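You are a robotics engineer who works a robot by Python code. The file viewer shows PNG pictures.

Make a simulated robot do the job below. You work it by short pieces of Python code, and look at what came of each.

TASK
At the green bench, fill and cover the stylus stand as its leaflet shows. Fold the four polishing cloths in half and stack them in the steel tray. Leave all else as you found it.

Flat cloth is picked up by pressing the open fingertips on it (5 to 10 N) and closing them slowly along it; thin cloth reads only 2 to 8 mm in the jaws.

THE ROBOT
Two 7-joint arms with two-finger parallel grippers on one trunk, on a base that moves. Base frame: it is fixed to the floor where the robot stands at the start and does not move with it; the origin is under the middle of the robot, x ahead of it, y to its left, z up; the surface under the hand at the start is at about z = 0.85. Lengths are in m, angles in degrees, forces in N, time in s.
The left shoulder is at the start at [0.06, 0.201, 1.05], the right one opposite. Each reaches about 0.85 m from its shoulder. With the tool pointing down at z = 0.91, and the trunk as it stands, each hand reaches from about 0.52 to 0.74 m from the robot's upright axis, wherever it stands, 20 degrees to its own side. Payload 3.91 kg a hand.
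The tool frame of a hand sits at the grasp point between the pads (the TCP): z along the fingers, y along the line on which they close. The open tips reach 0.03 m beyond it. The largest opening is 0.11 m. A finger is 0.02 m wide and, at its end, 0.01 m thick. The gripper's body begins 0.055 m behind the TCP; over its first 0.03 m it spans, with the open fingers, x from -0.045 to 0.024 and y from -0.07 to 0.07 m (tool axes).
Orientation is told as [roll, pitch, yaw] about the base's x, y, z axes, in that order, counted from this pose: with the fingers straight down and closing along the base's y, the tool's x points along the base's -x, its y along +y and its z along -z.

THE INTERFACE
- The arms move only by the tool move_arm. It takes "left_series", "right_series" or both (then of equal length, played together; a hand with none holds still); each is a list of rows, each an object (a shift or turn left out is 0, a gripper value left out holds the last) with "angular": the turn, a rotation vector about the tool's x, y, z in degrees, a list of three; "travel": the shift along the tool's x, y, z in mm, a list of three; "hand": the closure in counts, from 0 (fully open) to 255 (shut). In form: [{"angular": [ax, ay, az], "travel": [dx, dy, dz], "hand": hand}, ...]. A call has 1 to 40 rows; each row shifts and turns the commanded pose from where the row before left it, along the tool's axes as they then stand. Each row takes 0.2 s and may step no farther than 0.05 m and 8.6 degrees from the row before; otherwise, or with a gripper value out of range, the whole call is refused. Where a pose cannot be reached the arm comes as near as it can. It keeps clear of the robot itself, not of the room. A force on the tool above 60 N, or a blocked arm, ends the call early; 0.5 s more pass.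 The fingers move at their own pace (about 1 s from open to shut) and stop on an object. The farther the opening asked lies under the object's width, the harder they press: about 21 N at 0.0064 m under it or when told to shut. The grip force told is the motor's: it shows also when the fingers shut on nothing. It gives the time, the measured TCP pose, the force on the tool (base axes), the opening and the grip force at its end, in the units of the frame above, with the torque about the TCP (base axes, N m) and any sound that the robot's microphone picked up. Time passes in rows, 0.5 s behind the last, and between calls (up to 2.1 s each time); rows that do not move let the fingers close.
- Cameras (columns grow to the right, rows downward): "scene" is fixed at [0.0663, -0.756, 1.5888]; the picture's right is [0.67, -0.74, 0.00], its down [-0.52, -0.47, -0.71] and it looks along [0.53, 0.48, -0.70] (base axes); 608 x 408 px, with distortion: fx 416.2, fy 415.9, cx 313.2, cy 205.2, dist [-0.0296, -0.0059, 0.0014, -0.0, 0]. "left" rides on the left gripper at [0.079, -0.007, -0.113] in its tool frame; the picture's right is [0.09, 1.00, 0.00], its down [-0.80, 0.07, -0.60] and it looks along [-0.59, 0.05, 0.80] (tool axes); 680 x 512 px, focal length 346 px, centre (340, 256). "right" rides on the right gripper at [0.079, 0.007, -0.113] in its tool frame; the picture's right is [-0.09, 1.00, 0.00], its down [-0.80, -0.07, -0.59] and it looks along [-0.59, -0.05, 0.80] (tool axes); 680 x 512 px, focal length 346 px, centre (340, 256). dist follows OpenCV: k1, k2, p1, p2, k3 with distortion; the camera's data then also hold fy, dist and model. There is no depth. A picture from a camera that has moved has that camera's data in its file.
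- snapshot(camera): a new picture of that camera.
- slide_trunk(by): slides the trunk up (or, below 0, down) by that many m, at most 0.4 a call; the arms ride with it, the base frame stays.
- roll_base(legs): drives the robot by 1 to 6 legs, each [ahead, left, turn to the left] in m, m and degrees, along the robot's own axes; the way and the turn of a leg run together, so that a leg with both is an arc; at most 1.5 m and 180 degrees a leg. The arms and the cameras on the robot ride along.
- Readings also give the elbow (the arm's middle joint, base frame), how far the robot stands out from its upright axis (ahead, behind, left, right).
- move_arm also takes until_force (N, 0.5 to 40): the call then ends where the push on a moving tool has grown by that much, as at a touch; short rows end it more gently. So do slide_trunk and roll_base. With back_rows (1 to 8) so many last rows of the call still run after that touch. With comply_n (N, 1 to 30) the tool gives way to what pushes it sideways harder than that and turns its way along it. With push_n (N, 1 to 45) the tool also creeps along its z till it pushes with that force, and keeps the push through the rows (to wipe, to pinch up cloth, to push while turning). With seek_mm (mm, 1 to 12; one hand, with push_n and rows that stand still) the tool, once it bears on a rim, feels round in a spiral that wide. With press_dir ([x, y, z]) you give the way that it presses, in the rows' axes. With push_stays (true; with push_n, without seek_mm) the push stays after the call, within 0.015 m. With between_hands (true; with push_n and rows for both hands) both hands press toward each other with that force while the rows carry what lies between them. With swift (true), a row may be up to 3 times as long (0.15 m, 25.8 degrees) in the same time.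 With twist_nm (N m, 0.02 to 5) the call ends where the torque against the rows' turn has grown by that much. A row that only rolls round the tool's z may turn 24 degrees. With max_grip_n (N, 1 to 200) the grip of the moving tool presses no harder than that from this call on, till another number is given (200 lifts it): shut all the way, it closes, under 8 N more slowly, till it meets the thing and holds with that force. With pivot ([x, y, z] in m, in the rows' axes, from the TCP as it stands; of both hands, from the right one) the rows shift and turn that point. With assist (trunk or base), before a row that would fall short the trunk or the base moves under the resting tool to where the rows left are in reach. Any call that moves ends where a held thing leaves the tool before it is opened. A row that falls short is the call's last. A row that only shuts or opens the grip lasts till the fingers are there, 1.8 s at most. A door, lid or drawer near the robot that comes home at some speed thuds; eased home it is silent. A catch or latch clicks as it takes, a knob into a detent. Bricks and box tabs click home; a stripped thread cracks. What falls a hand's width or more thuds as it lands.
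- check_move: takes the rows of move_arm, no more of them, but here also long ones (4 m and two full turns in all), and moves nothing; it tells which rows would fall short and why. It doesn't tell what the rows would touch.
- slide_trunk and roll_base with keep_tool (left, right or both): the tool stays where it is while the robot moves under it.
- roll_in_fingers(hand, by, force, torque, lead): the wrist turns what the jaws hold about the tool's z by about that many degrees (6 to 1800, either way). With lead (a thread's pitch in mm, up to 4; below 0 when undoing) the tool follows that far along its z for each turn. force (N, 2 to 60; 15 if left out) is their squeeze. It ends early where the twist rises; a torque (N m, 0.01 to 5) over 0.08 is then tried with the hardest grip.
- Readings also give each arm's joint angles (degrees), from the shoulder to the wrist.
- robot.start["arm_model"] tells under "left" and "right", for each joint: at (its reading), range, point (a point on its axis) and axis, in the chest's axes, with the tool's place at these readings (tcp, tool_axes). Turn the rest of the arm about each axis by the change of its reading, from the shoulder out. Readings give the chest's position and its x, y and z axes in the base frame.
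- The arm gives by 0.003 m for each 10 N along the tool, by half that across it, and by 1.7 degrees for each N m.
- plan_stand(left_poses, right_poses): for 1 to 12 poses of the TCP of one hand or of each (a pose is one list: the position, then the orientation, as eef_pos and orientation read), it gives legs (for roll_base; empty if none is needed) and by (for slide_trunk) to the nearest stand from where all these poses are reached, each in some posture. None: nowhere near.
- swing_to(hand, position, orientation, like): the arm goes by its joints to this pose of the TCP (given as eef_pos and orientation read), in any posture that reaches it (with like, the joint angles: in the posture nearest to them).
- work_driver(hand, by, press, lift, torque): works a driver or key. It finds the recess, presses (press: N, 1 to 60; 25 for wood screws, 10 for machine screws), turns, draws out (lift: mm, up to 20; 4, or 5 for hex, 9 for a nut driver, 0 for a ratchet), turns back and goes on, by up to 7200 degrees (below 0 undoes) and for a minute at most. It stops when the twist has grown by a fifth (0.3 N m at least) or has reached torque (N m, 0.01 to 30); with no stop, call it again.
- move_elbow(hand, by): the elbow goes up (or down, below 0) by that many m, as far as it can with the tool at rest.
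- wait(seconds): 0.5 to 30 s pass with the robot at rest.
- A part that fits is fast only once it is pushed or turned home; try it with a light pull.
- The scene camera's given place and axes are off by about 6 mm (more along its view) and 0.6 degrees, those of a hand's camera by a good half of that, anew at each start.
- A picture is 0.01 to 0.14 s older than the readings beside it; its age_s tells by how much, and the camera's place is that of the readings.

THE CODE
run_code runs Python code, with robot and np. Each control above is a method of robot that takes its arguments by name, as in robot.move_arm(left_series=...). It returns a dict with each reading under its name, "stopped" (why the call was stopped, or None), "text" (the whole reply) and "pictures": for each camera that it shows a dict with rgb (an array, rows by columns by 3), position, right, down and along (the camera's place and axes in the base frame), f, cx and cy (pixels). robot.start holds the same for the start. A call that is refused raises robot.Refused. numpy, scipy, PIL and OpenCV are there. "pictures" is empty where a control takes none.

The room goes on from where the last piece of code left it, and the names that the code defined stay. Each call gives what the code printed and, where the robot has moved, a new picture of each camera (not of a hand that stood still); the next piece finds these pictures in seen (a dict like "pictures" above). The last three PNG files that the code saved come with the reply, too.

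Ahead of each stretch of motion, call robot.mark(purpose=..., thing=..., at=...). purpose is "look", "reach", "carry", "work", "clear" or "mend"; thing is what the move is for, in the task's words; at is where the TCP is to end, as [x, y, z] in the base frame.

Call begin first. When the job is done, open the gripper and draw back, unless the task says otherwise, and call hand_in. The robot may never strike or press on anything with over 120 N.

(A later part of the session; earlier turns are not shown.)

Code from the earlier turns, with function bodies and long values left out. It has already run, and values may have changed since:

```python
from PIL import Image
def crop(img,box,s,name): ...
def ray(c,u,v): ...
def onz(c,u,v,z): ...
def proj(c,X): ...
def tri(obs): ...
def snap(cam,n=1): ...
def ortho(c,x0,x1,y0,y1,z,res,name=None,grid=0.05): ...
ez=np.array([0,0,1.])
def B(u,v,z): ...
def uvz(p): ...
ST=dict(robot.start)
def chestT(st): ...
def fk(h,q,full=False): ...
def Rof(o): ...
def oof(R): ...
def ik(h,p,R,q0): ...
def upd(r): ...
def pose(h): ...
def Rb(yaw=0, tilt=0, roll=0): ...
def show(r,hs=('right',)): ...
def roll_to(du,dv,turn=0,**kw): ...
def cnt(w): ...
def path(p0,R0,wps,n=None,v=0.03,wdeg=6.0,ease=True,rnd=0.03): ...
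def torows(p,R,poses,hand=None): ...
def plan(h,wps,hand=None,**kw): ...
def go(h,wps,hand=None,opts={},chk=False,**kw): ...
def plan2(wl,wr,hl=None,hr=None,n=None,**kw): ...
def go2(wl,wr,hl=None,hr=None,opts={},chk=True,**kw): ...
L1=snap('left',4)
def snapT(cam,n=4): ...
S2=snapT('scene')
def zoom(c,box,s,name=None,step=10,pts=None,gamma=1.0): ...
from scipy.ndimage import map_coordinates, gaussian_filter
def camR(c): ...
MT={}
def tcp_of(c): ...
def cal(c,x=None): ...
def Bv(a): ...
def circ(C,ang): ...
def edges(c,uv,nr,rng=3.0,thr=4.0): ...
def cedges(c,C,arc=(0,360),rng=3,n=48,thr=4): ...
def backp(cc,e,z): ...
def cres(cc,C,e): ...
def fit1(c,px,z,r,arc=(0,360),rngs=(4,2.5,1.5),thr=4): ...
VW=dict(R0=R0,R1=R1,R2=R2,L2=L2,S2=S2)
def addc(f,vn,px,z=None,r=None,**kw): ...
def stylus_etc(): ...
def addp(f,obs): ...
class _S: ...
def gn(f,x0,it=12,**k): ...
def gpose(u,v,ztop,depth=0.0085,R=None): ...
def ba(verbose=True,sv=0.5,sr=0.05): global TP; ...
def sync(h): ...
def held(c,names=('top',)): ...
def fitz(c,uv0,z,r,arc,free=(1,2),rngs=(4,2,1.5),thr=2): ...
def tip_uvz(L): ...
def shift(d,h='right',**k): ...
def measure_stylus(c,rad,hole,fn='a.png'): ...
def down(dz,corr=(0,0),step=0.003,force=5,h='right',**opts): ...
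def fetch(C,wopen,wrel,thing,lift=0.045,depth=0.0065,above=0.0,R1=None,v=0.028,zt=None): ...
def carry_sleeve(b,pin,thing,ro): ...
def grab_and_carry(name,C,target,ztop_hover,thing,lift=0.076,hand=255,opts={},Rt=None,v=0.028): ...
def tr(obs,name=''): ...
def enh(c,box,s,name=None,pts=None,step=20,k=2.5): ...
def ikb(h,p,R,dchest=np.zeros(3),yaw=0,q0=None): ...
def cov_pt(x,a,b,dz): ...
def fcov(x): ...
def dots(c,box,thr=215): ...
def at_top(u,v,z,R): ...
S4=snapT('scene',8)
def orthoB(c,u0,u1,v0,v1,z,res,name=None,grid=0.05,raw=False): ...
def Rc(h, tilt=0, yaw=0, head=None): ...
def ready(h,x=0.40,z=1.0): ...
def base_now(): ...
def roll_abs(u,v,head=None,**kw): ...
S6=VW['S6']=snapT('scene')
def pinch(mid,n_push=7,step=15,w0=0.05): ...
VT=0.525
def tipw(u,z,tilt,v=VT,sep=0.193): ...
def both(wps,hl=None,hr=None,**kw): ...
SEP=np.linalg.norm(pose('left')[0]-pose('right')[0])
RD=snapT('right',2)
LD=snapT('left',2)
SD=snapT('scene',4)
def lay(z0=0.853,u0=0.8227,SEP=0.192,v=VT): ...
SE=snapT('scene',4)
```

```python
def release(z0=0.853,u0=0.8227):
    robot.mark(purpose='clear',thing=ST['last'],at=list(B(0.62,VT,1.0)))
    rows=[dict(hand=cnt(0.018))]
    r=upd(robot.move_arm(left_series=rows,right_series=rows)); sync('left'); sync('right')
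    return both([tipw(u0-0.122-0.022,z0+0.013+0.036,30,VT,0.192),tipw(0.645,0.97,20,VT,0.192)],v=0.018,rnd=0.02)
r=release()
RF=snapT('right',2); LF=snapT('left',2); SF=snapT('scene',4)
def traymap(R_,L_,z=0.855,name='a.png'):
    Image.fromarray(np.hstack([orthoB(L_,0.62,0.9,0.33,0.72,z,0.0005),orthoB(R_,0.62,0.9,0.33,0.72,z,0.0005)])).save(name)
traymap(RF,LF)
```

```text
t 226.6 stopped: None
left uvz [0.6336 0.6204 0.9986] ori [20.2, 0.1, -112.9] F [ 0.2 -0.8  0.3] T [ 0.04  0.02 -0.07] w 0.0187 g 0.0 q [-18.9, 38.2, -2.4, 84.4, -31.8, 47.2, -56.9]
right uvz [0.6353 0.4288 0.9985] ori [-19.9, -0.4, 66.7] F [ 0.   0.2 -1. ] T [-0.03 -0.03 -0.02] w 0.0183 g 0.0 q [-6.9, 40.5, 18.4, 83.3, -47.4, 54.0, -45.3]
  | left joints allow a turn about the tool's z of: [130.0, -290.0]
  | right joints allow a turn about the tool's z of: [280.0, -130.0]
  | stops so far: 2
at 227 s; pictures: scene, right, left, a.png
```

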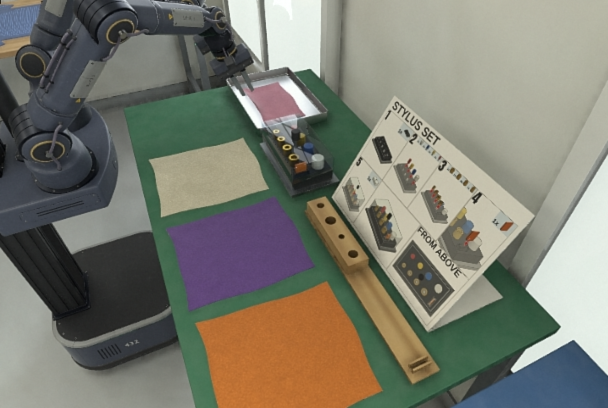

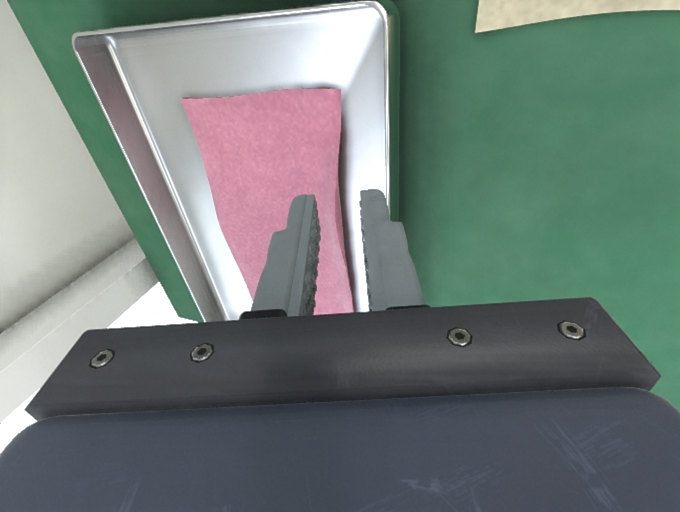

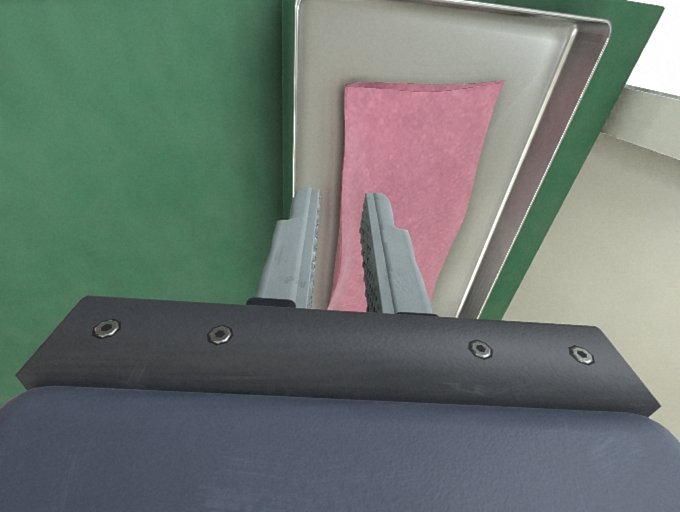

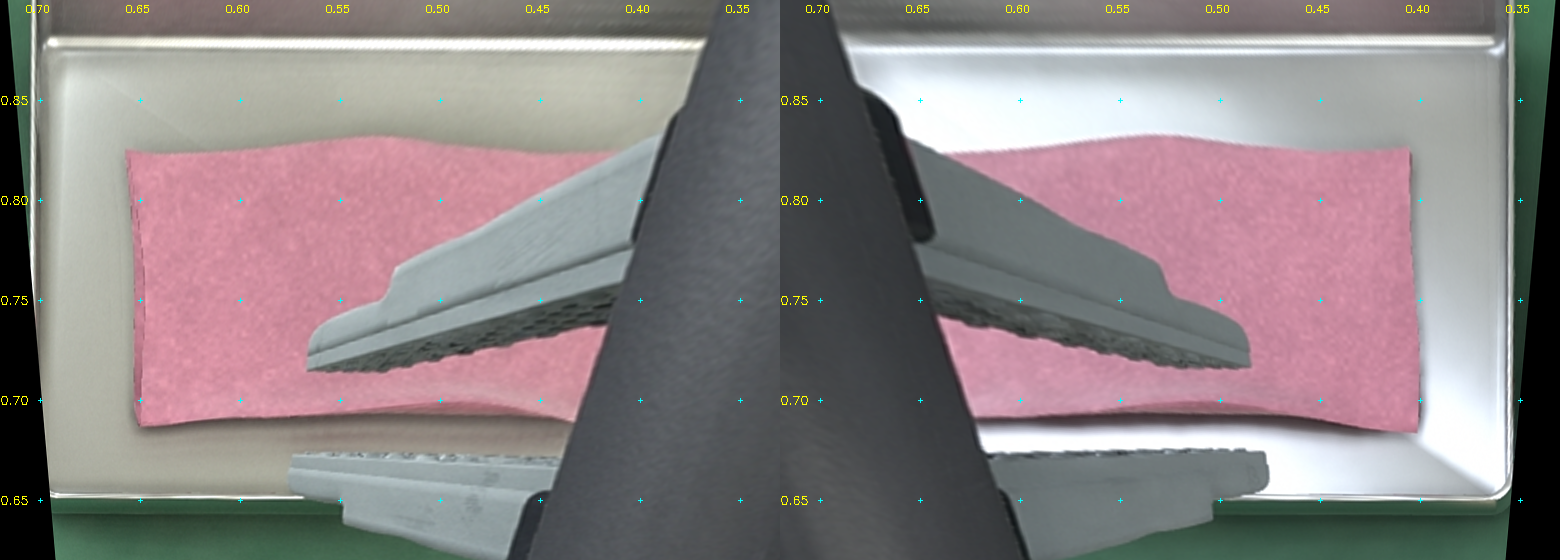

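```python
from scipy.ndimage import label, binary_fill_holes
def cloth_mask(c,vc,res=0.0005,z=0.852,seed=None):
    im,us,vs=orthoB(c,0.29,0.63,vc-0.16,vc+0.16,z,res,raw=True); f=im.astype(float)
    def px(u,v): return f[int((0.63-u)/res)-3:int((0.63-u)/res)+4,int((vc+0.16-v)/res)-3:int((vc+0.16-v)/res)+4].mean((0,1))
    cl=px(*(seed or (0.46,vc))); bg=px(0.615,vc); d=cl-bg; t=((f-bg)@d)/(d@d)
    m=gaussian_filter(t,1)>0.5; l,n=label(m); s=seed or (0.46,vc); m=binary_fill_holes(l==l[int((0.63-s[0])/res),int((vc+0.16-s[1])/res)])
    return m,us,vs
def ends_u(m,us,vs,v,w=0.02):
    js=np.where(abs(vs-v)<w)[0]; return np.median([us[m[:,j]].min() for j in js if m[:,j].any()]),np.median([us[m[:,j]].max() for j in js if m[:,j].any()])
def ends_v(m,us,vs,u):
    i=np.argmin(abs(us-u)); return vs[m[i]].min(),vs[m[i]].max()
for nm,vc in (('pink',0.541),('cream',0.252),('purple',-0.038)):
    m,us,vs=cloth_mask(S6 if nm!='pink' else S2,vc) if nm!='pink' else cloth_mask(snapT('scene',1) if False else S4,vc)
    a,b=ends_v(m,us,vs,0.458); c0=(a+b)/2; print(nm,round(a,4),round(b,4),[(round(c0+s*0.096,4),np.round(ends_u(m,us,vs,c0+s*0.096),4).tolist(),round(np.mean(ends_u(m,us,vs,c0+s*0.096)),4)) for s in(1,-1)])
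orthoB(L1,0.26,0.66,0.08,0.42,0.852,0.0005,'a.png')
```

```text
pink 0.415 0.672 [(np.float64(0.6395), [0.346, 0.595], np.float64(0.4705)), (np.float64(0.4475), [0.319, 0.596], np.float64(0.4575))]
cream 0.123 0.38 [(np.float64(0.3475), [0.3225, 0.599], np.float64(0.4608)), (np.float64(0.1555), [0.3123, 0.591], np.float64(0.4516))]
purple -0.166 0.0885 [(np.float64(0.0572), [0.3185, 0.5943], np.float64(0.4564)), (np.float64(-0.1348), [0.3155, 0.593], np.float64(0.4543))]
at 227 s; pictures: a.png
```

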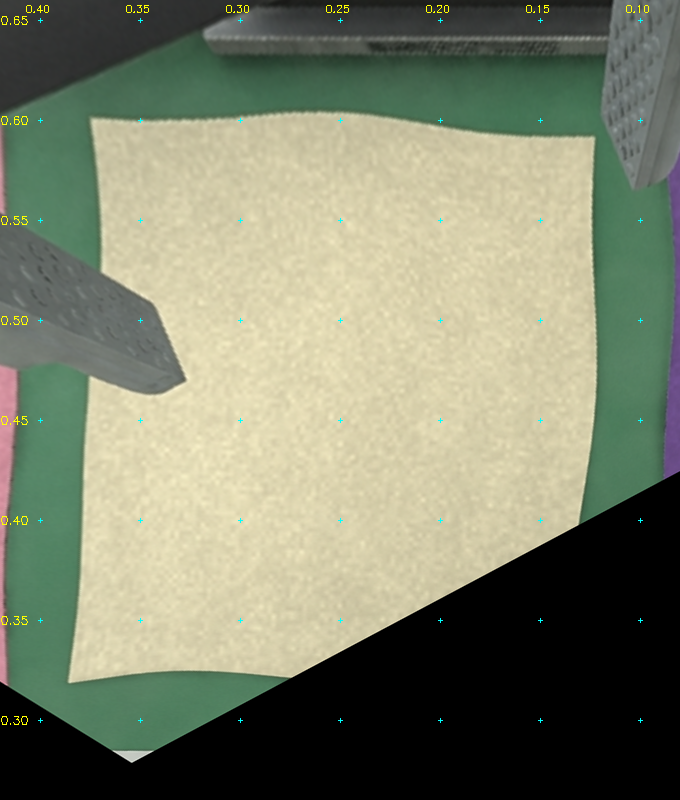

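```python
def goto_pinch(mid,via=True,w0=0.05):
    (ul,vl),(ur,vr)=mid; yaw=np.degrees(np.arctan2(ur-ul,vl-vr)); sync('left'); sync('right')
    robot.mark(purpose='reach',thing=ST['last'],at=list(B((ul+ur)/2,(vl+vr)/2,0.882)))
    wl=[(B(ul,vl,z),Rc('left',0,yaw)) for z in ((0.95,0.887) if via else (0.887,))]; wr=[(B(ur,vr,z),Rc('right',0,yaw)) for z in ((0.95,0.887) if via else (0.887,))]
    return go2(wl,wr,cnt(w0),cnt(w0),v=0.026,rnd=0.04)
def do_pinch():
    p=(pose('left')[0]+pose('right')[0])/2; p[2]=0.882
    robot.mark(purpose='work',thing=ST['last'],at=list(p))
    rows=[dict(travel=[0,0,0])]*5+[dict(travel=[0.06*(-1)**i,0,0],hand=int(c)) for i,c in enumerate((150,161,172,183,194,205,216,255))]+[dict(hand=255)]
    r=upd(robot.move_arm(left_series=rows,right_series=rows,push_n=7)); show(r,('left','right')); return r
ST['last']='cream cloth'
r=goto_pinch(((0.4622,0.346),(0.4531,0.154)))
r=do_pinch()
```

```text
t 231.9 stopped: None
left uvz [0.4625 0.3452 0.8873] ori [0.3, -0.3, -115.6] F [ 0.5 -0.5  0.3] T [ 0.    0.02 -0.09] w 0.0496 g 0.1 q [-42.9, 63.5, 5.4, 76.8, -22.7, 56.3, -31.8]
right uvz [0.4529 0.1528 0.887 ] ori [0.1, 0.2, 64.6] F [ 0.3  0.1 -0.7] T [-0.02  0.04 -0.01] w 0.0504 g 0.1 q [33.0, 24.7, 13.7, 109.4, -36.1, 44.9, -82.4]
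  | left joints allow a turn about the tool's z of: [160.0, -250.0]
  | right joints allow a turn about the tool's z of: [330.0, -100.0]
  | stops so far: 2
t 240.0 stopped: None
left uvz [0.4625 0.3448 0.8815] ori [0.4, -0.2, -115.5] F [-1.  -0.5  6.8] T [ 0.06  0.07 -0.06] w 0.0082 g 3.4 q [-42.9, 64.2, 5.2, 76.7, -22.9, 55.7, -31.5]
right uvz [0.453  0.1537 0.8815] ori [0.0, 0.3, 64.6] F [1.3 0.5 6.2] T [-0.09 -0.02  0.01] w 0.0086 g 3.4 q [32.7, 25.5, 13.2, 109.5, -36.8, 44.0, -81.7]
  | left joints allow a turn about the tool's z of: [160.0, -250.0]
  | right joints allow a turn about the tool's z of: [330.0, -100.0]
  | stops so far: 2
at 240 s; pictures: scene, right, left
```

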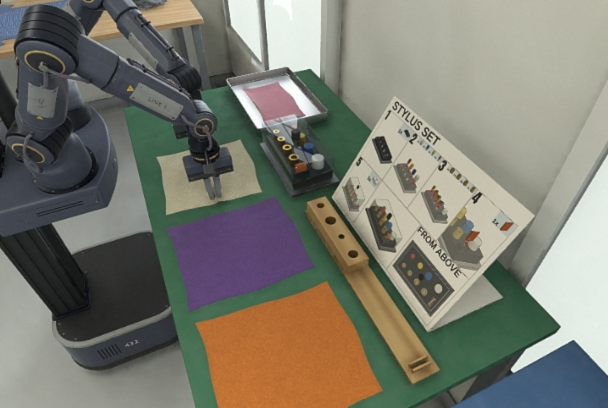

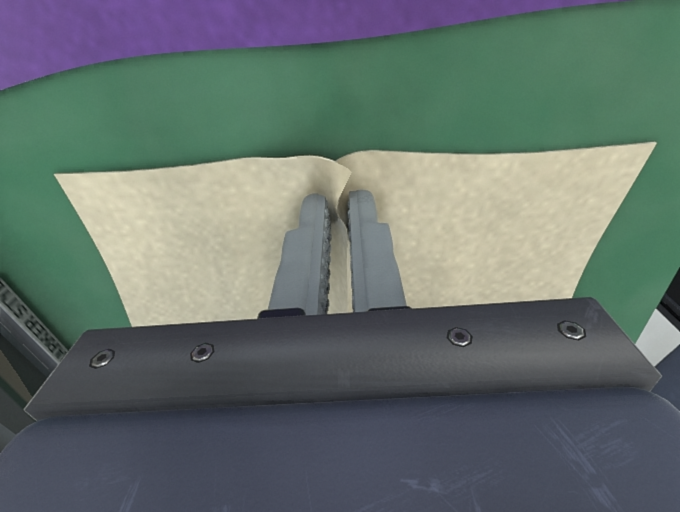

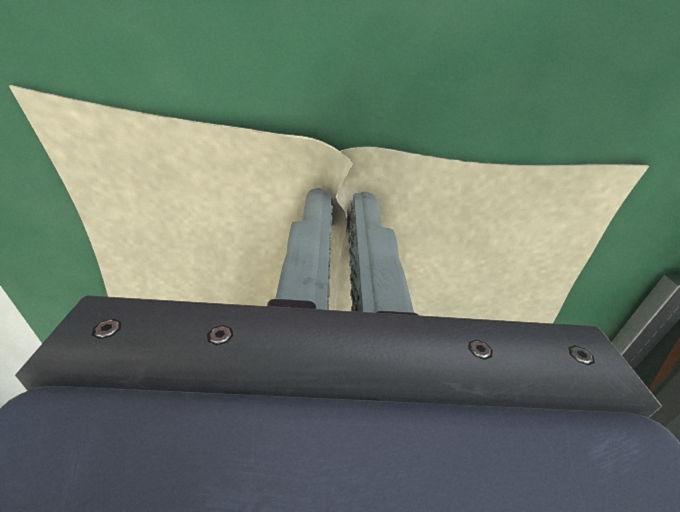

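```python
r=upd(robot.wait(seconds=1.0)); show(r,('left','right'))
RC=snapT('right',2); LC=snapT('left',2)
print('R',backp(cal(RC),[(53.5,174),(657,141.5)],0.852).round(4)); print('L',backp(cal(LC),[(8,85),(649,165.5)],0.852).round(4))
```

```text
t 241.0 stopped: None
left uvz [0.4625 0.3448 0.8815] ori [0.4, -0.2, -115.5] F [-1.  -0.7  6.5] T [ 0.06  0.07 -0.06] w 0.0082 g 4.3 q [-42.9, 64.3, 5.2, 76.7, -22.9, 55.7, -31.6]
right uvz [0.453  0.1537 0.8815] ori [0.0, 0.3, 64.6] F [1.2 0.5 6.4] T [-0.07  0.    0.  ] w 0.0086 g 3.5 q [32.7, 25.5, 13.2, 109.5, -36.8, 44.0, -81.7]
  | stops so far: 2
R [[0.5711 0.1196 0.852 ]
 [0.3225 0.1388 0.852 ]]
L [[0.3411 0.3913 0.852 ]
 [0.5907 0.3712 0.852 ]]
at 241 s; pictures: scene
```

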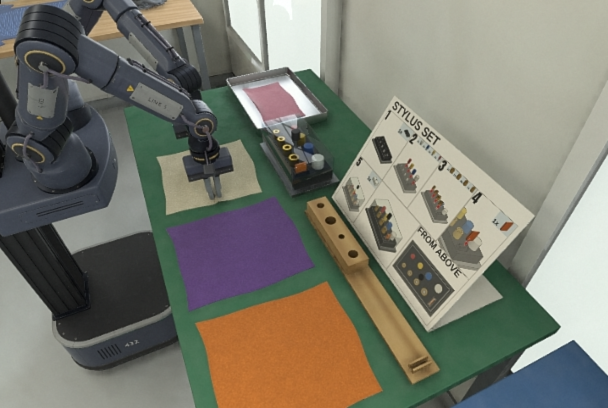

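```python
rows=[dict(hand=255)]
r=upd(robot.move_arm(left_series=rows,right_series=rows)); show(r,('left','right'))
assert max(ST['left_grip_width'],ST['right_grip_width'])<0.007
def lift_cloth(dz=0.18):
    pl,Rl=sync('left'); pr,Rr=sync('right')
    robot.mark(purpose='work',thing=ST['last'],at=list((pl+pr)/2+dz*ez))
    return go2([(pl+dz*ez,Rl)],[(pr+dz*ez,Rr)],255,255,v=0.018)
r=lift_cloth()
```

```text
t 241.3 stopped: None
left uvz [0.4625 0.3448 0.8815] ori [0.4, -0.2, -115.5] F [-0.9 -0.7  6.4] T [ 0.06  0.08 -0.06] w 0.0082 g 3.4 q [-42.9, 64.3, 5.2, 76.7, -22.9, 55.7, -31.6]
right uvz [0.453  0.1537 0.8815] ori [0.0, 0.3, 64.6] F [1.1 0.7 6.4] T [-0.09 -0.01  0.01] w 0.0086 g 3.3 q [32.7, 25.5, 13.2, 109.5, -36.8, 44.0, -81.7]
  | left joints allow a turn about the tool's z of: [160.0, -250.0]
  | right joints allow a turn about the tool's z of: [330.0, -100.0]
  | stops so far: 2
Traceback (most recent call last):
  File "code67", line 4, in <module>
    assert max(ST['left_grip_width'],ST['right_grip_width'])<0.007
           ^^^^^^^^^^^^^^^^^^^^^^^^^^^^^^^^^^^^^^^^^^^^^^^^^^^^^^^
AssertionError
at 241 s; pictures: scene
```

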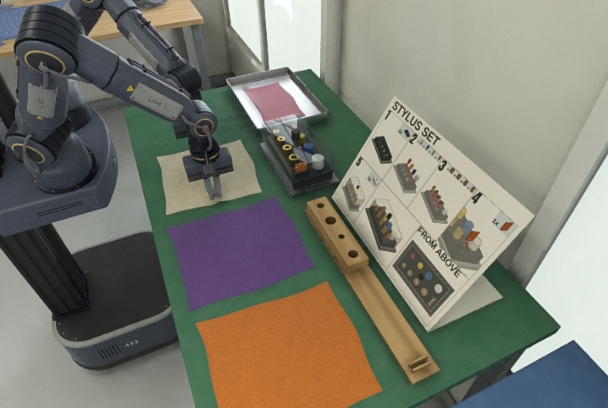

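```python
def ease_push():
    rows=[dict(travel=[0,0,-0.8],hand=255),dict(travel=[0,0,-0.8],hand=255),dict(travel=[0,0,-0.6],hand=255),dict(travel=[0,0,0]),dict(travel=[0,0,0])]
    r=upd(robot.move_arm(left_series=rows,right_series=rows)); show(r,('left','right'))
def lift_cloth(dz=0.18):
    pl,Rl=sync('left'); pr,Rr=sync('right')
    robot.mark(purpose='work',thing=ST['last'],at=list((pl+pr)/2+dz*ez))
    return go2([(pl+dz*ez,Rl)],[(pr+dz*ez,Rr)],255,255,v=0.018)
ease_push()
assert max(ST['left_grip_width'],ST['right_grip_width'])<0.0065
r=lift_cloth()
```

```text
t 242.7 stopped: None
left uvz [0.4623 0.3444 0.8817] ori [0.4, -0.2, -115.5] F [-0.3 -1.1  2.4] T [ 0.02 -0.01 -0.06] w 0.0023 g 16.5 q [-42.9, 64.2, 5.3, 76.7, -22.8, 55.8, -31.5]
right uvz [0.4533 0.1537 0.8816] ori [0.1, 0.2, 64.6] F [0.3 1.2 4. ] T [-0.02  0.05 -0.02] w 0.0084 g 2.9 q [32.7, 25.5, 13.3, 109.4, -36.6, 44.2, -81.9]
  | left joints allow a turn about the tool's z of: [160.0, -250.0]
  | right joints allow a turn about the tool's z of: [330.0, -100.0]
  | stops so far: 2
Traceback (most recent call last):
  File "code68", line 10, in <module>
    assert max(ST['left_grip_width'],ST['right_grip_width'])<0.0065
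           ^^^^^^^^^^^^^^^^^^^^^^^^^^^^^^^^^^^^^^^^^^^^^^^^^^^^^^^^
AssertionError
at 243 s; pictures: scene, left
```

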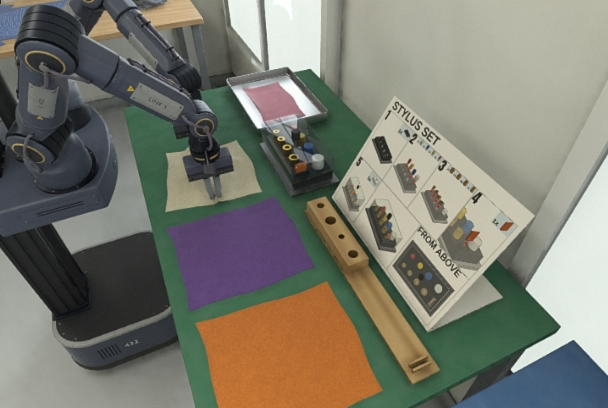

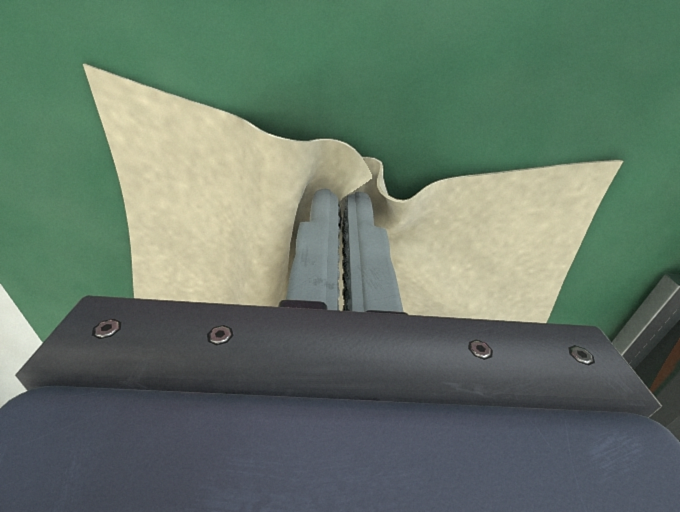

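```python
rows=[dict(travel=[0,0,-0.6],hand=255),dict(travel=[0,0,-0.6],hand=255),dict(travel=[0,0,0]),dict(travel=[0,0,0])]
r=upd(robot.move_arm(right_series=rows)); show(r,('left','right'))
LC=snapT('left',2); zoom(LC,(200,100,480,320),5,'a.png',step=20)
```

```text
t 243.7 stopped: None
left uvz [0.4623 0.3444 0.8817] ori [0.3, -0.2, -115.5] F [ 0.1 -1.5  2.4] T [-0.    0.01 -0.07] w 0.0023 g 17.0 q [-42.9, 64.2, 5.3, 76.7, -22.8, 55.8, -31.5]
right uvz [0.453  0.1538 0.882 ] ori [0.2, 0.1, 64.6] F [ 0.2  1.8 -0.3] T [ 0.01 -0.01  0.01] w 0.0025 g 13.6 q [32.8, 25.4, 13.4, 109.4, -36.4, 44.3, -82.1]
  | right joints allow a turn about the tool's z of: [330.0, -100.0]
  | stops so far: 2
at 244 s; pictures: scene, right, a.png
```

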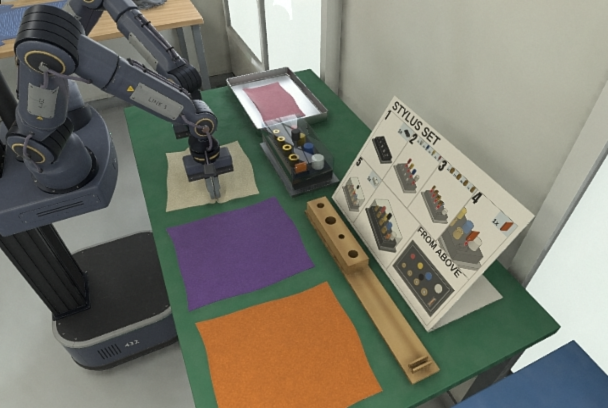

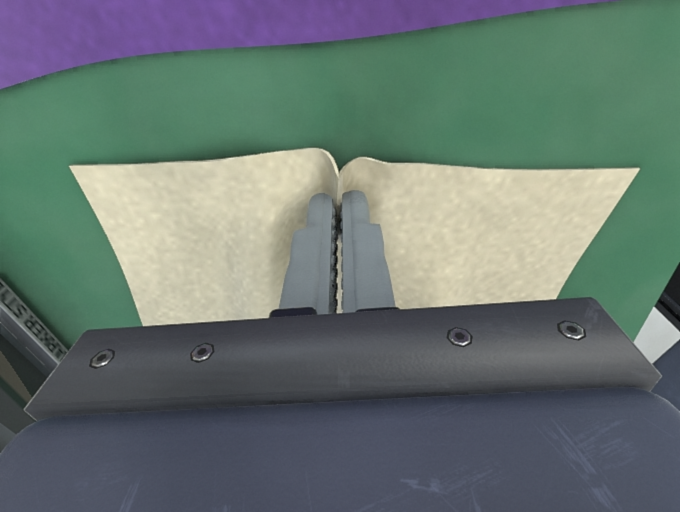

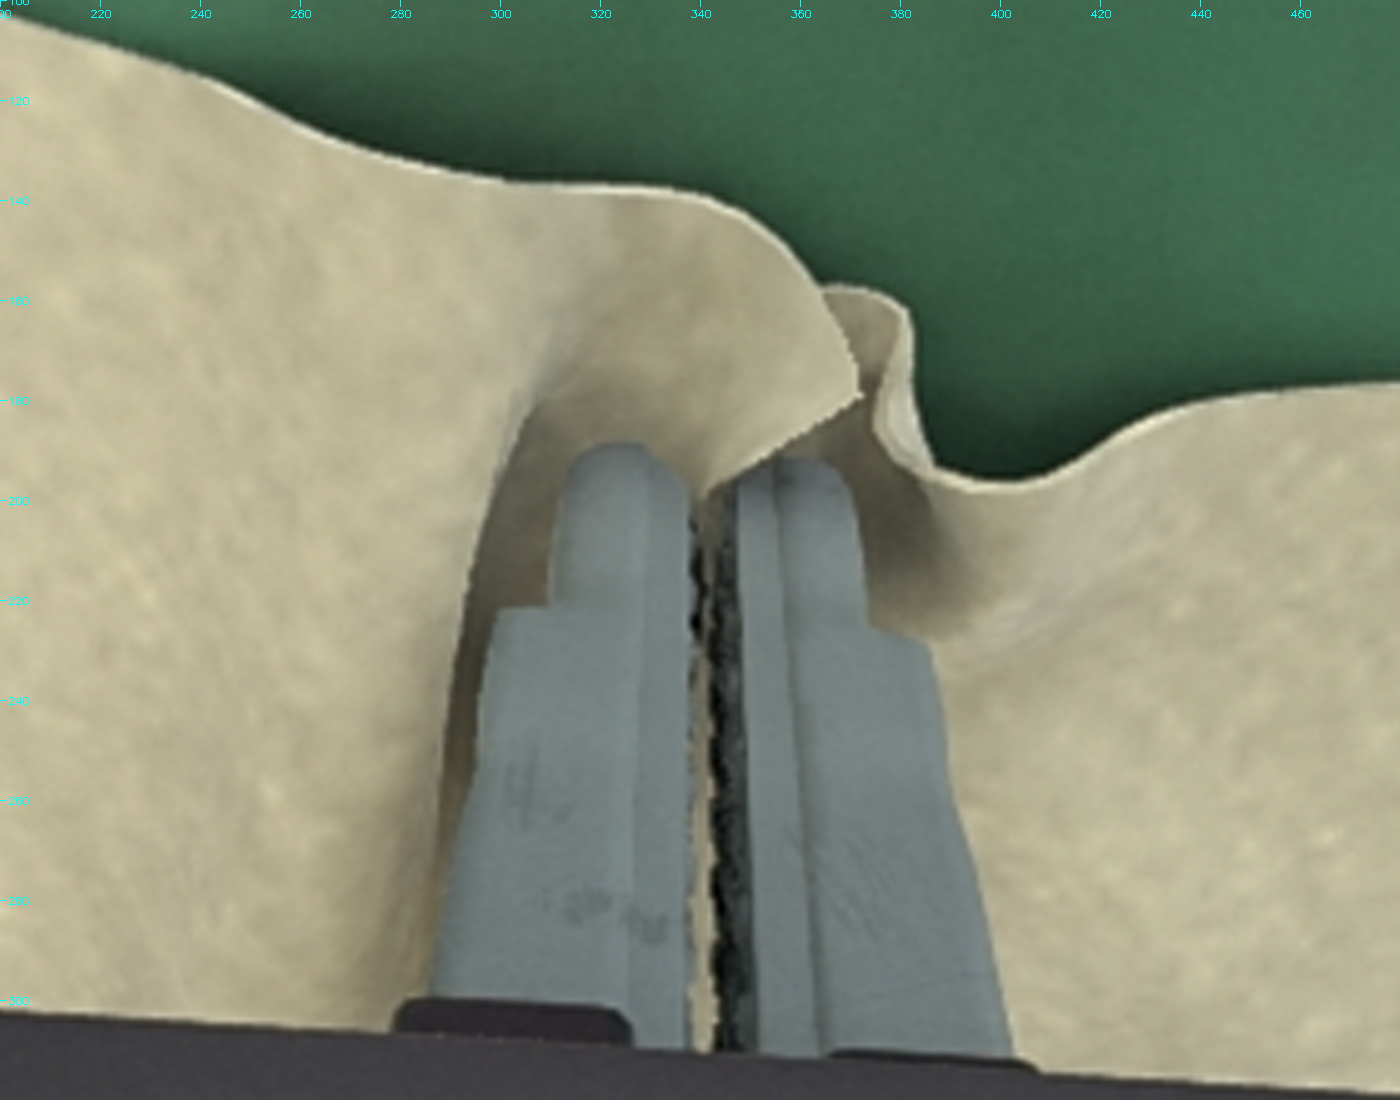

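```python
r=lift_cloth()
SG=snapT('scene',4); zoom(SG,(160,60,280,200),8,'a.png')
```

```text
t 247.2 stopped: None
left uvz [0.4631 0.3453 1.061 ] ori [0.4, -0.3, -115.5] F [ 0.4 -2.7  0.1] T [-0.07  0.02 -0.09] w 0.0023 g 15.9 q [-46.0, 51.9, 8.6, 64.0, -19.3, 80.8, -34.9]
right uvz [0.4531 0.154  1.0621] ori [0.2, 0.0, 64.6] F [ 0.4  2.4 -0.9] T [0.06 0.05 0.  ] w 0.0025 g 13.6 q [29.8, 8.0, 19.3, 96.7, -23.4, 73.3, -91.6]
  | left joints allow a turn about the tool's z of: [150.0, -240.0]
  | right joints allow a turn about the tool's z of: [260.0, -80.0]
  | stops so far: 2
at 248 s; pictures: scene, right, left, a.png
```

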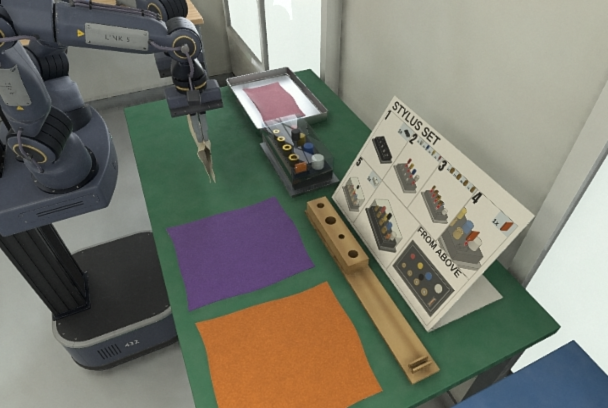

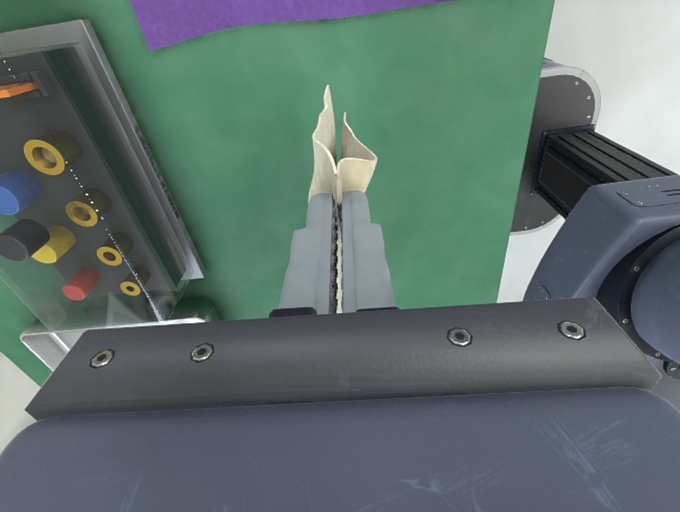

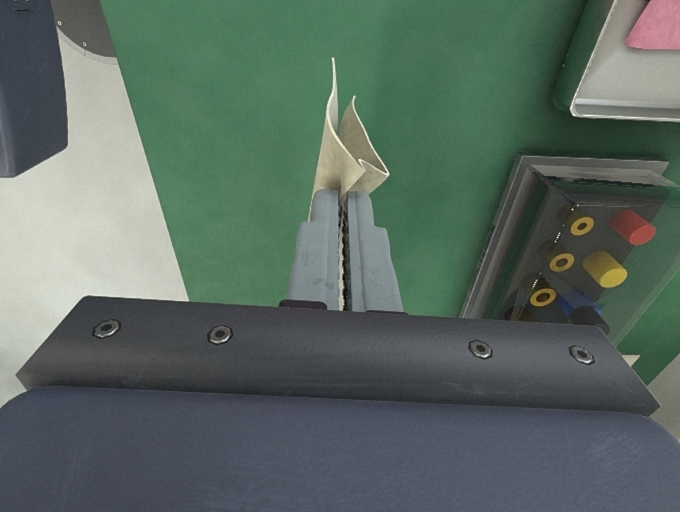

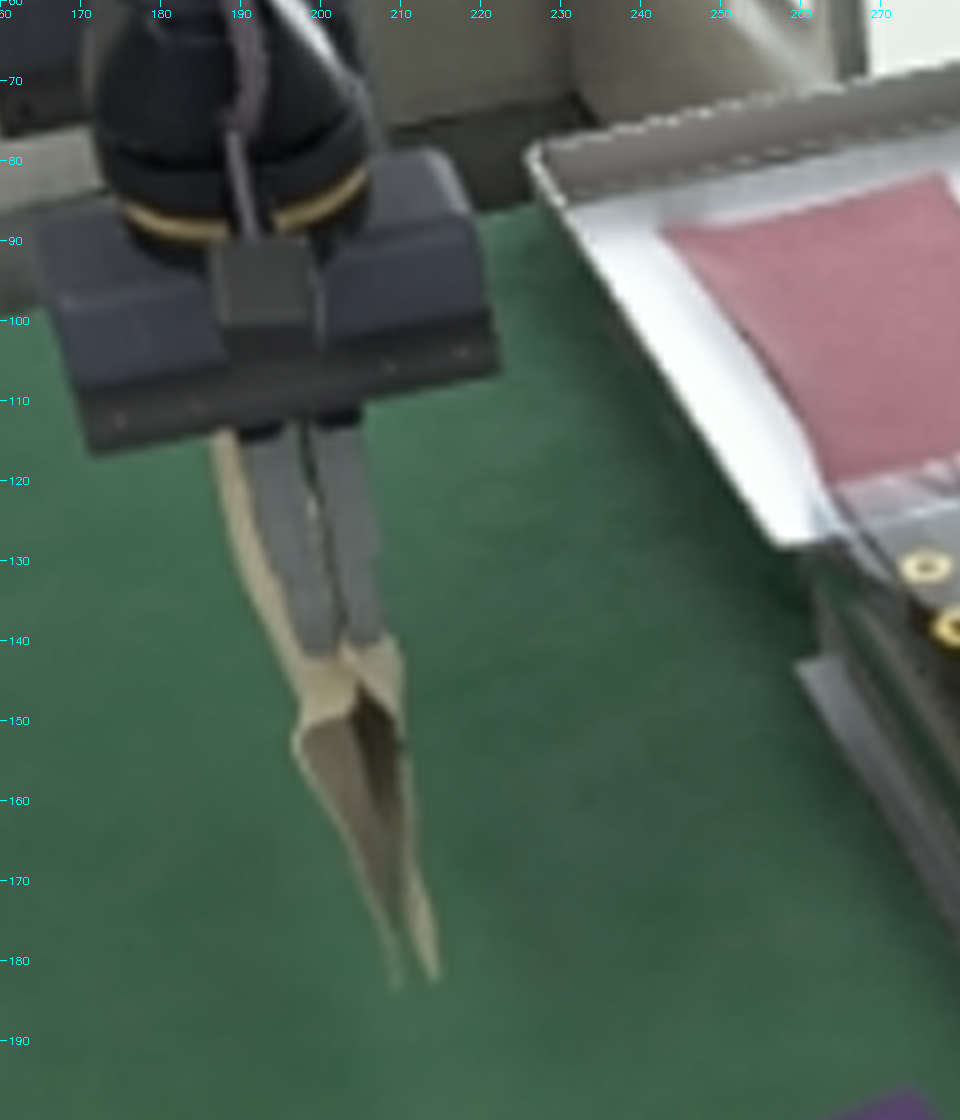

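```python
sync('left'); sync('right'); SEP=np.linalg.norm(pose('left')[0]-pose('right')[0])-0.0035; print(SEP)
robot.mark(purpose='carry',thing='cream cloth',at=list(B(0.69,VT,0.889)))
r=both([tipw(0.52,1.035,5,0.47,SEP),tipw(0.68,1.037,18,VT,SEP),tipw(0.822,0.995,30,VT,SEP)],v=0.024,rnd=0.06)
RD=snapT('right',2); LD=snapT('left',2); SD=snapT('scene',4); zoom(SD,(215,20,340,140),9,'a.png')
```

```text
0.1884614277857735
t 255.0 stopped: None
left uvz [0.8071 0.6195 1.0198] ori [29.9, -0.1, -113.1] F [ 0.3 -1.5  0.4] T [-0.01  0.06 -0.09] w 0.0023 g 16.3 q [-13.2, 62.8, 1.7, 36.3, -30.3, 57.5, -71.0]
right uvz [0.8078 0.4293 1.0217] ori [-30.3, 0.1, 66.9] F [ 0.5  1.1 -0.7] T [-0.01  0.04 -0.01] w 0.0025 g 13.7 q [-8.7, 64.5, 21.3, 35.8, -51.1, 61.6, -63.5]
  | left joints allow a turn about the tool's z of: [100.0, -260.0]
  | right joints allow a turn about the tool's z of: [240.0, -110.0]
  | stops so far: 2
at 255 s; pictures: scene, right, left, a.png
```

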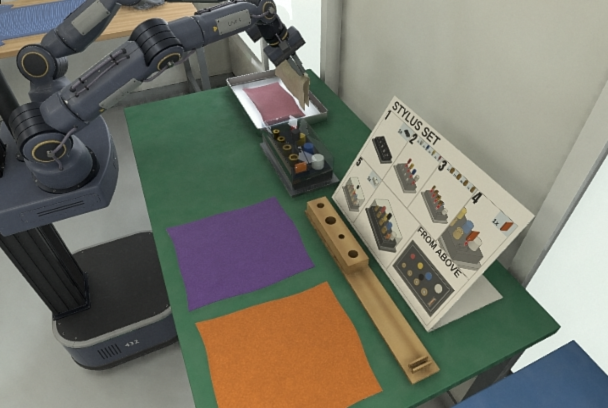

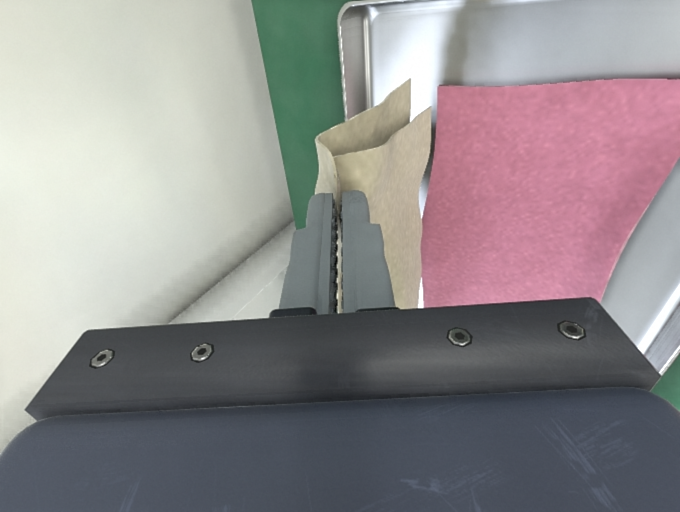

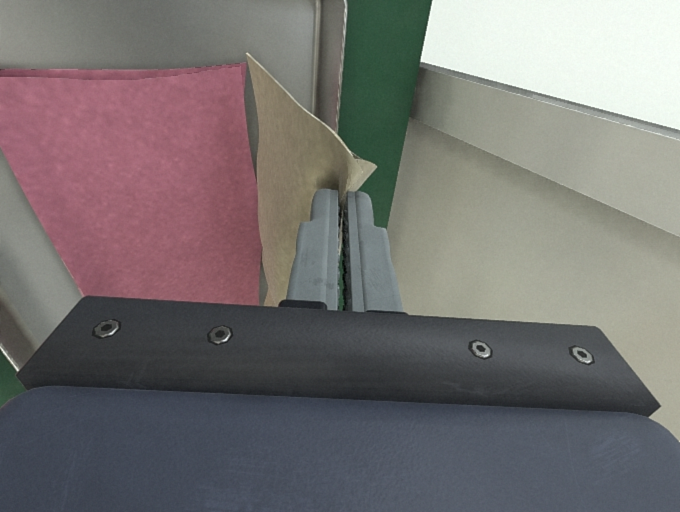

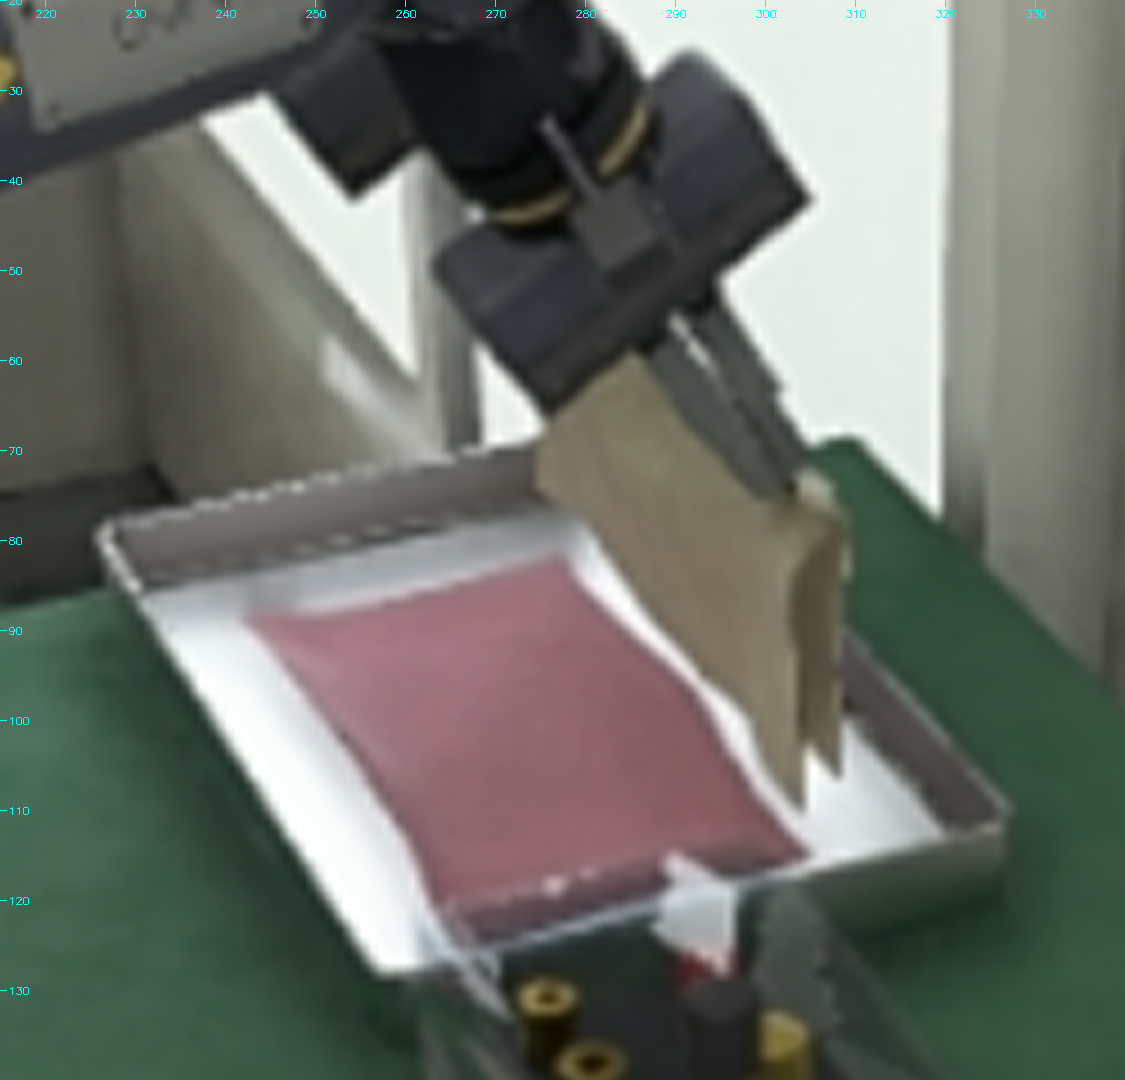

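```python
VW.update(RD=RD,LD=LD,SD=SD)
tr(dict(RD=(431.5,105),SD=(304,110.3)),'near layer R'); tr(dict(RD=(411,78),SD=(308.3,106.5)),'far layer R'); tr(dict(LD=(246.5,52.5),SD=(274.3,73.5)),'near layer L')
for h in('left','right'):
    p,R=pose(h); print(uvz(p+0.03*R[:,2]).round(4))
tr(dict(RF=(181.5,97.3),RD=(438,86)) ,'pink far R') if VW.update(RF=RF,LF=LF) is None else 0
tr(dict(LF=(504.5,80.5),LD=(245,63.5)),'pink far L')
```

```text
near layer R [821.57 414.03 871.35] 0.2
far layer R [827.61 393.17 895.24] 0.1
near layer L [816.   667.16 886.46] 1.5
[0.8221 0.6194 0.9938]
[0.8229 0.4292 0.9958]
pink far R [822.43 404.71 857.04] 0.9
pink far L [824.95 656.97 855.6 ] 0.5
at 255 s; pictures: none, as the robot has not moved
```

```python
def camfrom(h,uvz_,ori):
    t,M=MT[h]; R=Rof(ori); p=Bv(uvz_); C=R@M; c=dict(position=p+R@t,right=C[:,0],down=C[:,1],along=C[:,2],f=345.7,cx=340.,cy=256.,cam=h); return c
VW['RG']=camfrom('right',[0.4531,0.154,1.0621],[0.2,0,64.6]); VW['SG']=SG
tr(dict(RG=(345,112),SG=(209.5,183.7)),'near R'); tr(dict(RG=(327.5,84),SG=(214.5,182.7)),'far R')
VW['LG']=camfrom('left',[0.4631,0.3453,1.061],[0.4,-0.3,-115.5])
for nm,px in (('near L',(333,57.5)),('far L',(354.5,96))):
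    print(nm,[backp(cal(VW['LG']),[px],z)[0].round(4) for z in (0.905,0.92)])
zoom(RD,(300,60,460,220),7,'a.png'); zoom(LD,(230,40,390,200),7,'b.png')
```

```text
near R [445.68 143.34 906.2 ] 1.3
far R [454.91 120.01 924.62] 0.9
near L [array([0.4573, 0.3897, 0.905 ]), array([0.4573, 0.3916, 0.92  ])]
far L [array([0.4732, 0.3666, 0.905 ]), array([0.4724, 0.3698, 0.92  ])]
at 255 s; pictures: a.png, b.png
```

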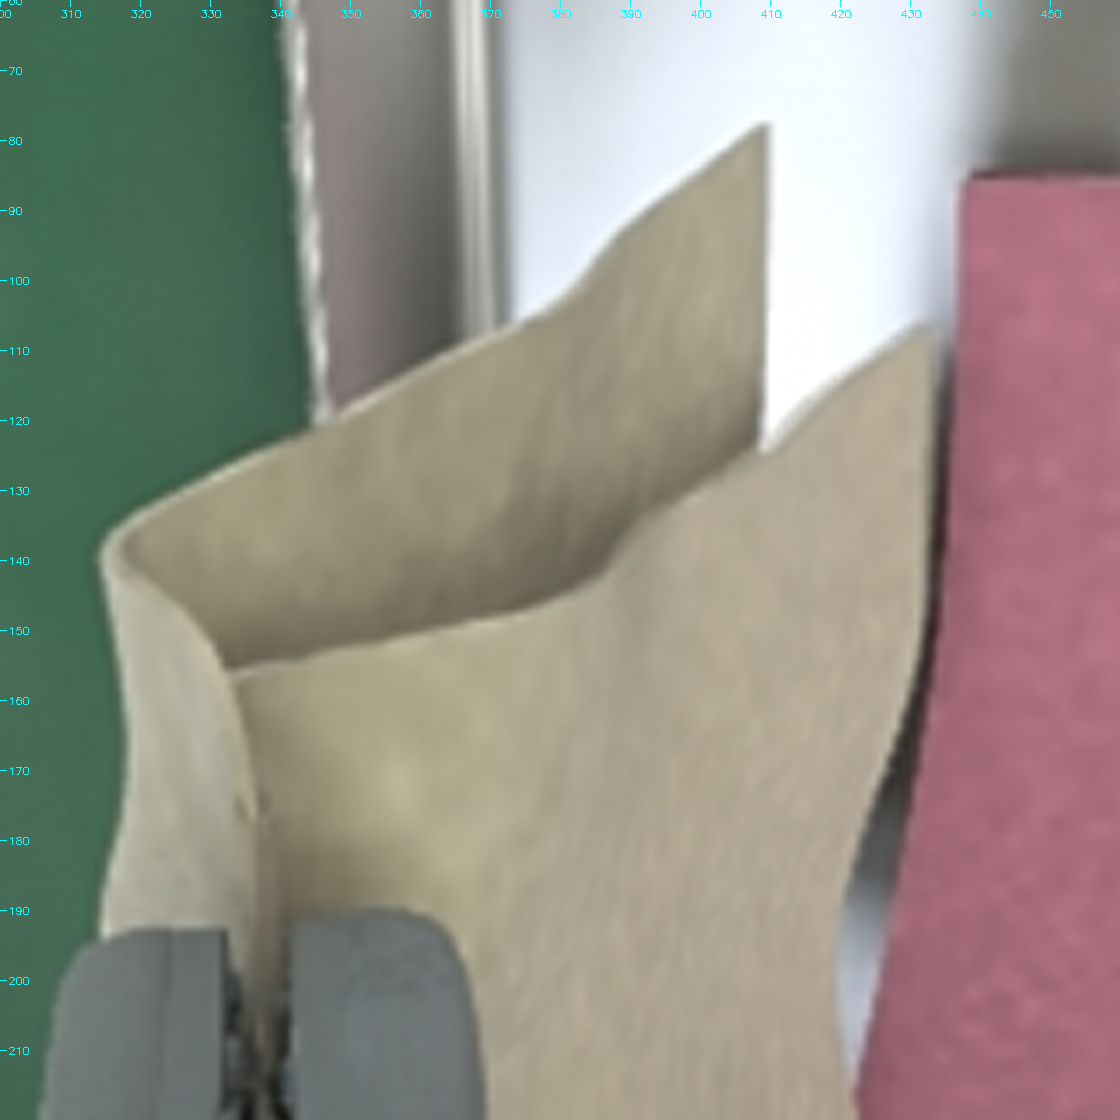

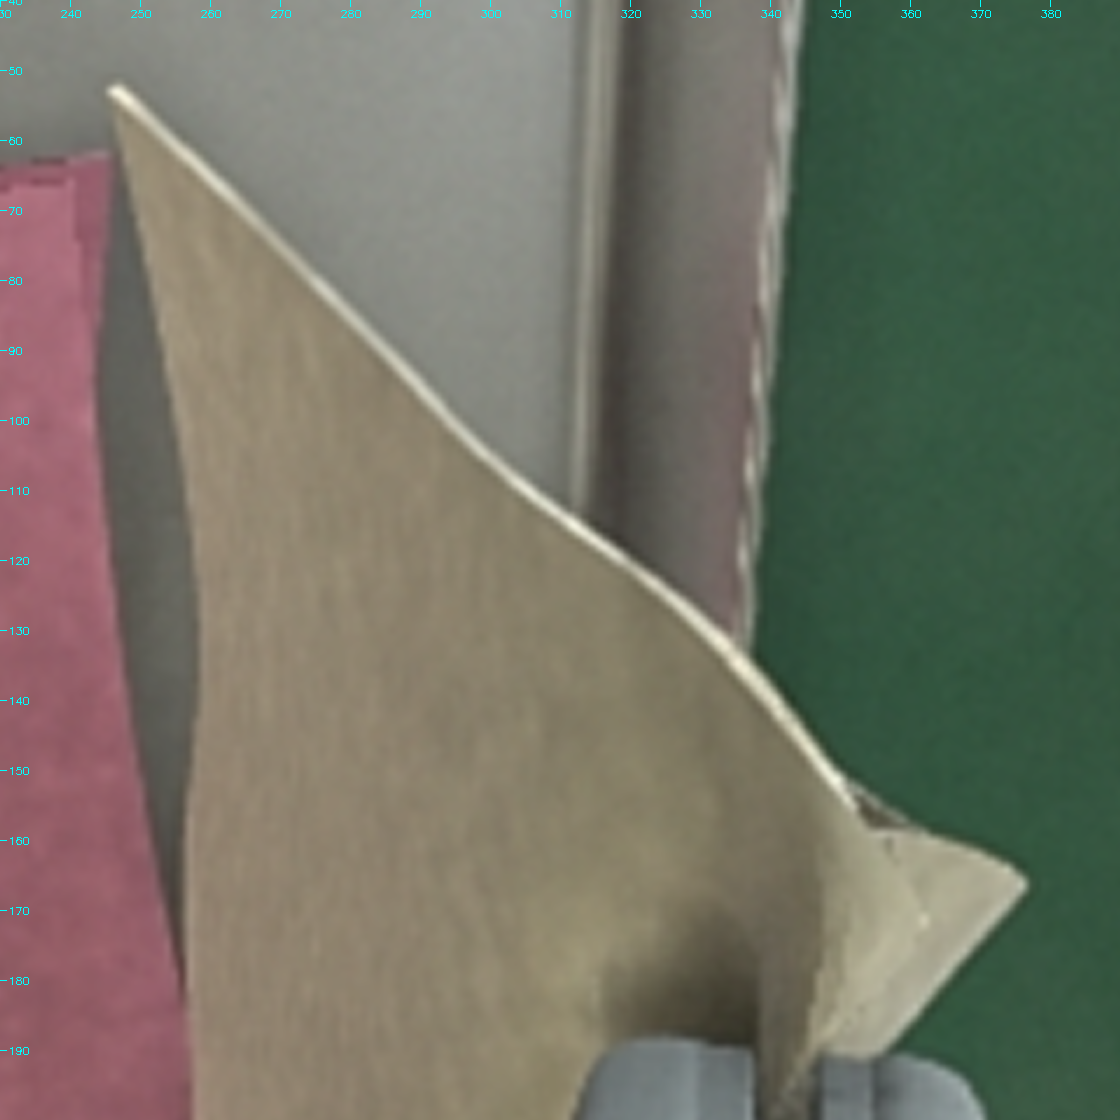

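```python
sync('left'); sync('right'); SEP=0.189; VB=0.50
def chk2(wl,wr,n=38):
    print(robot.check_move(**plan2(wl,wr,n=n))['text'])
wps=[tipw(0.68,1.04,15,VT,SEP),tipw(0.45,1.02,-10,VB,SEP),tipw(0.33,0.99,-25,VB,SEP),tipw(0.448,0.865,-25,VB,SEP)]
chk2([w[0] for w in wps],[w[1] for w in wps])
for yw in (0,180):
    wl=[tipw(0.45,1.0,0,VB,SEP)[0],(B(0.37,0.635,0.95),Rc('left')),(B(0.37,0.635,0.882),Rc('left'))]
    wr=[tipw(0.45,1.0,0,VB,SEP)[1],(B(0.335,0.425,0.95),Rb(yw-0.01)),(B(0.335,0.425,0.882),Rb(yw-0.01))]
    print(yw); chk2(wl,wr)
```

```text
every row is in reach
0
every row is in reach
180
every row is in reach
at 255 s; pictures: scene
```

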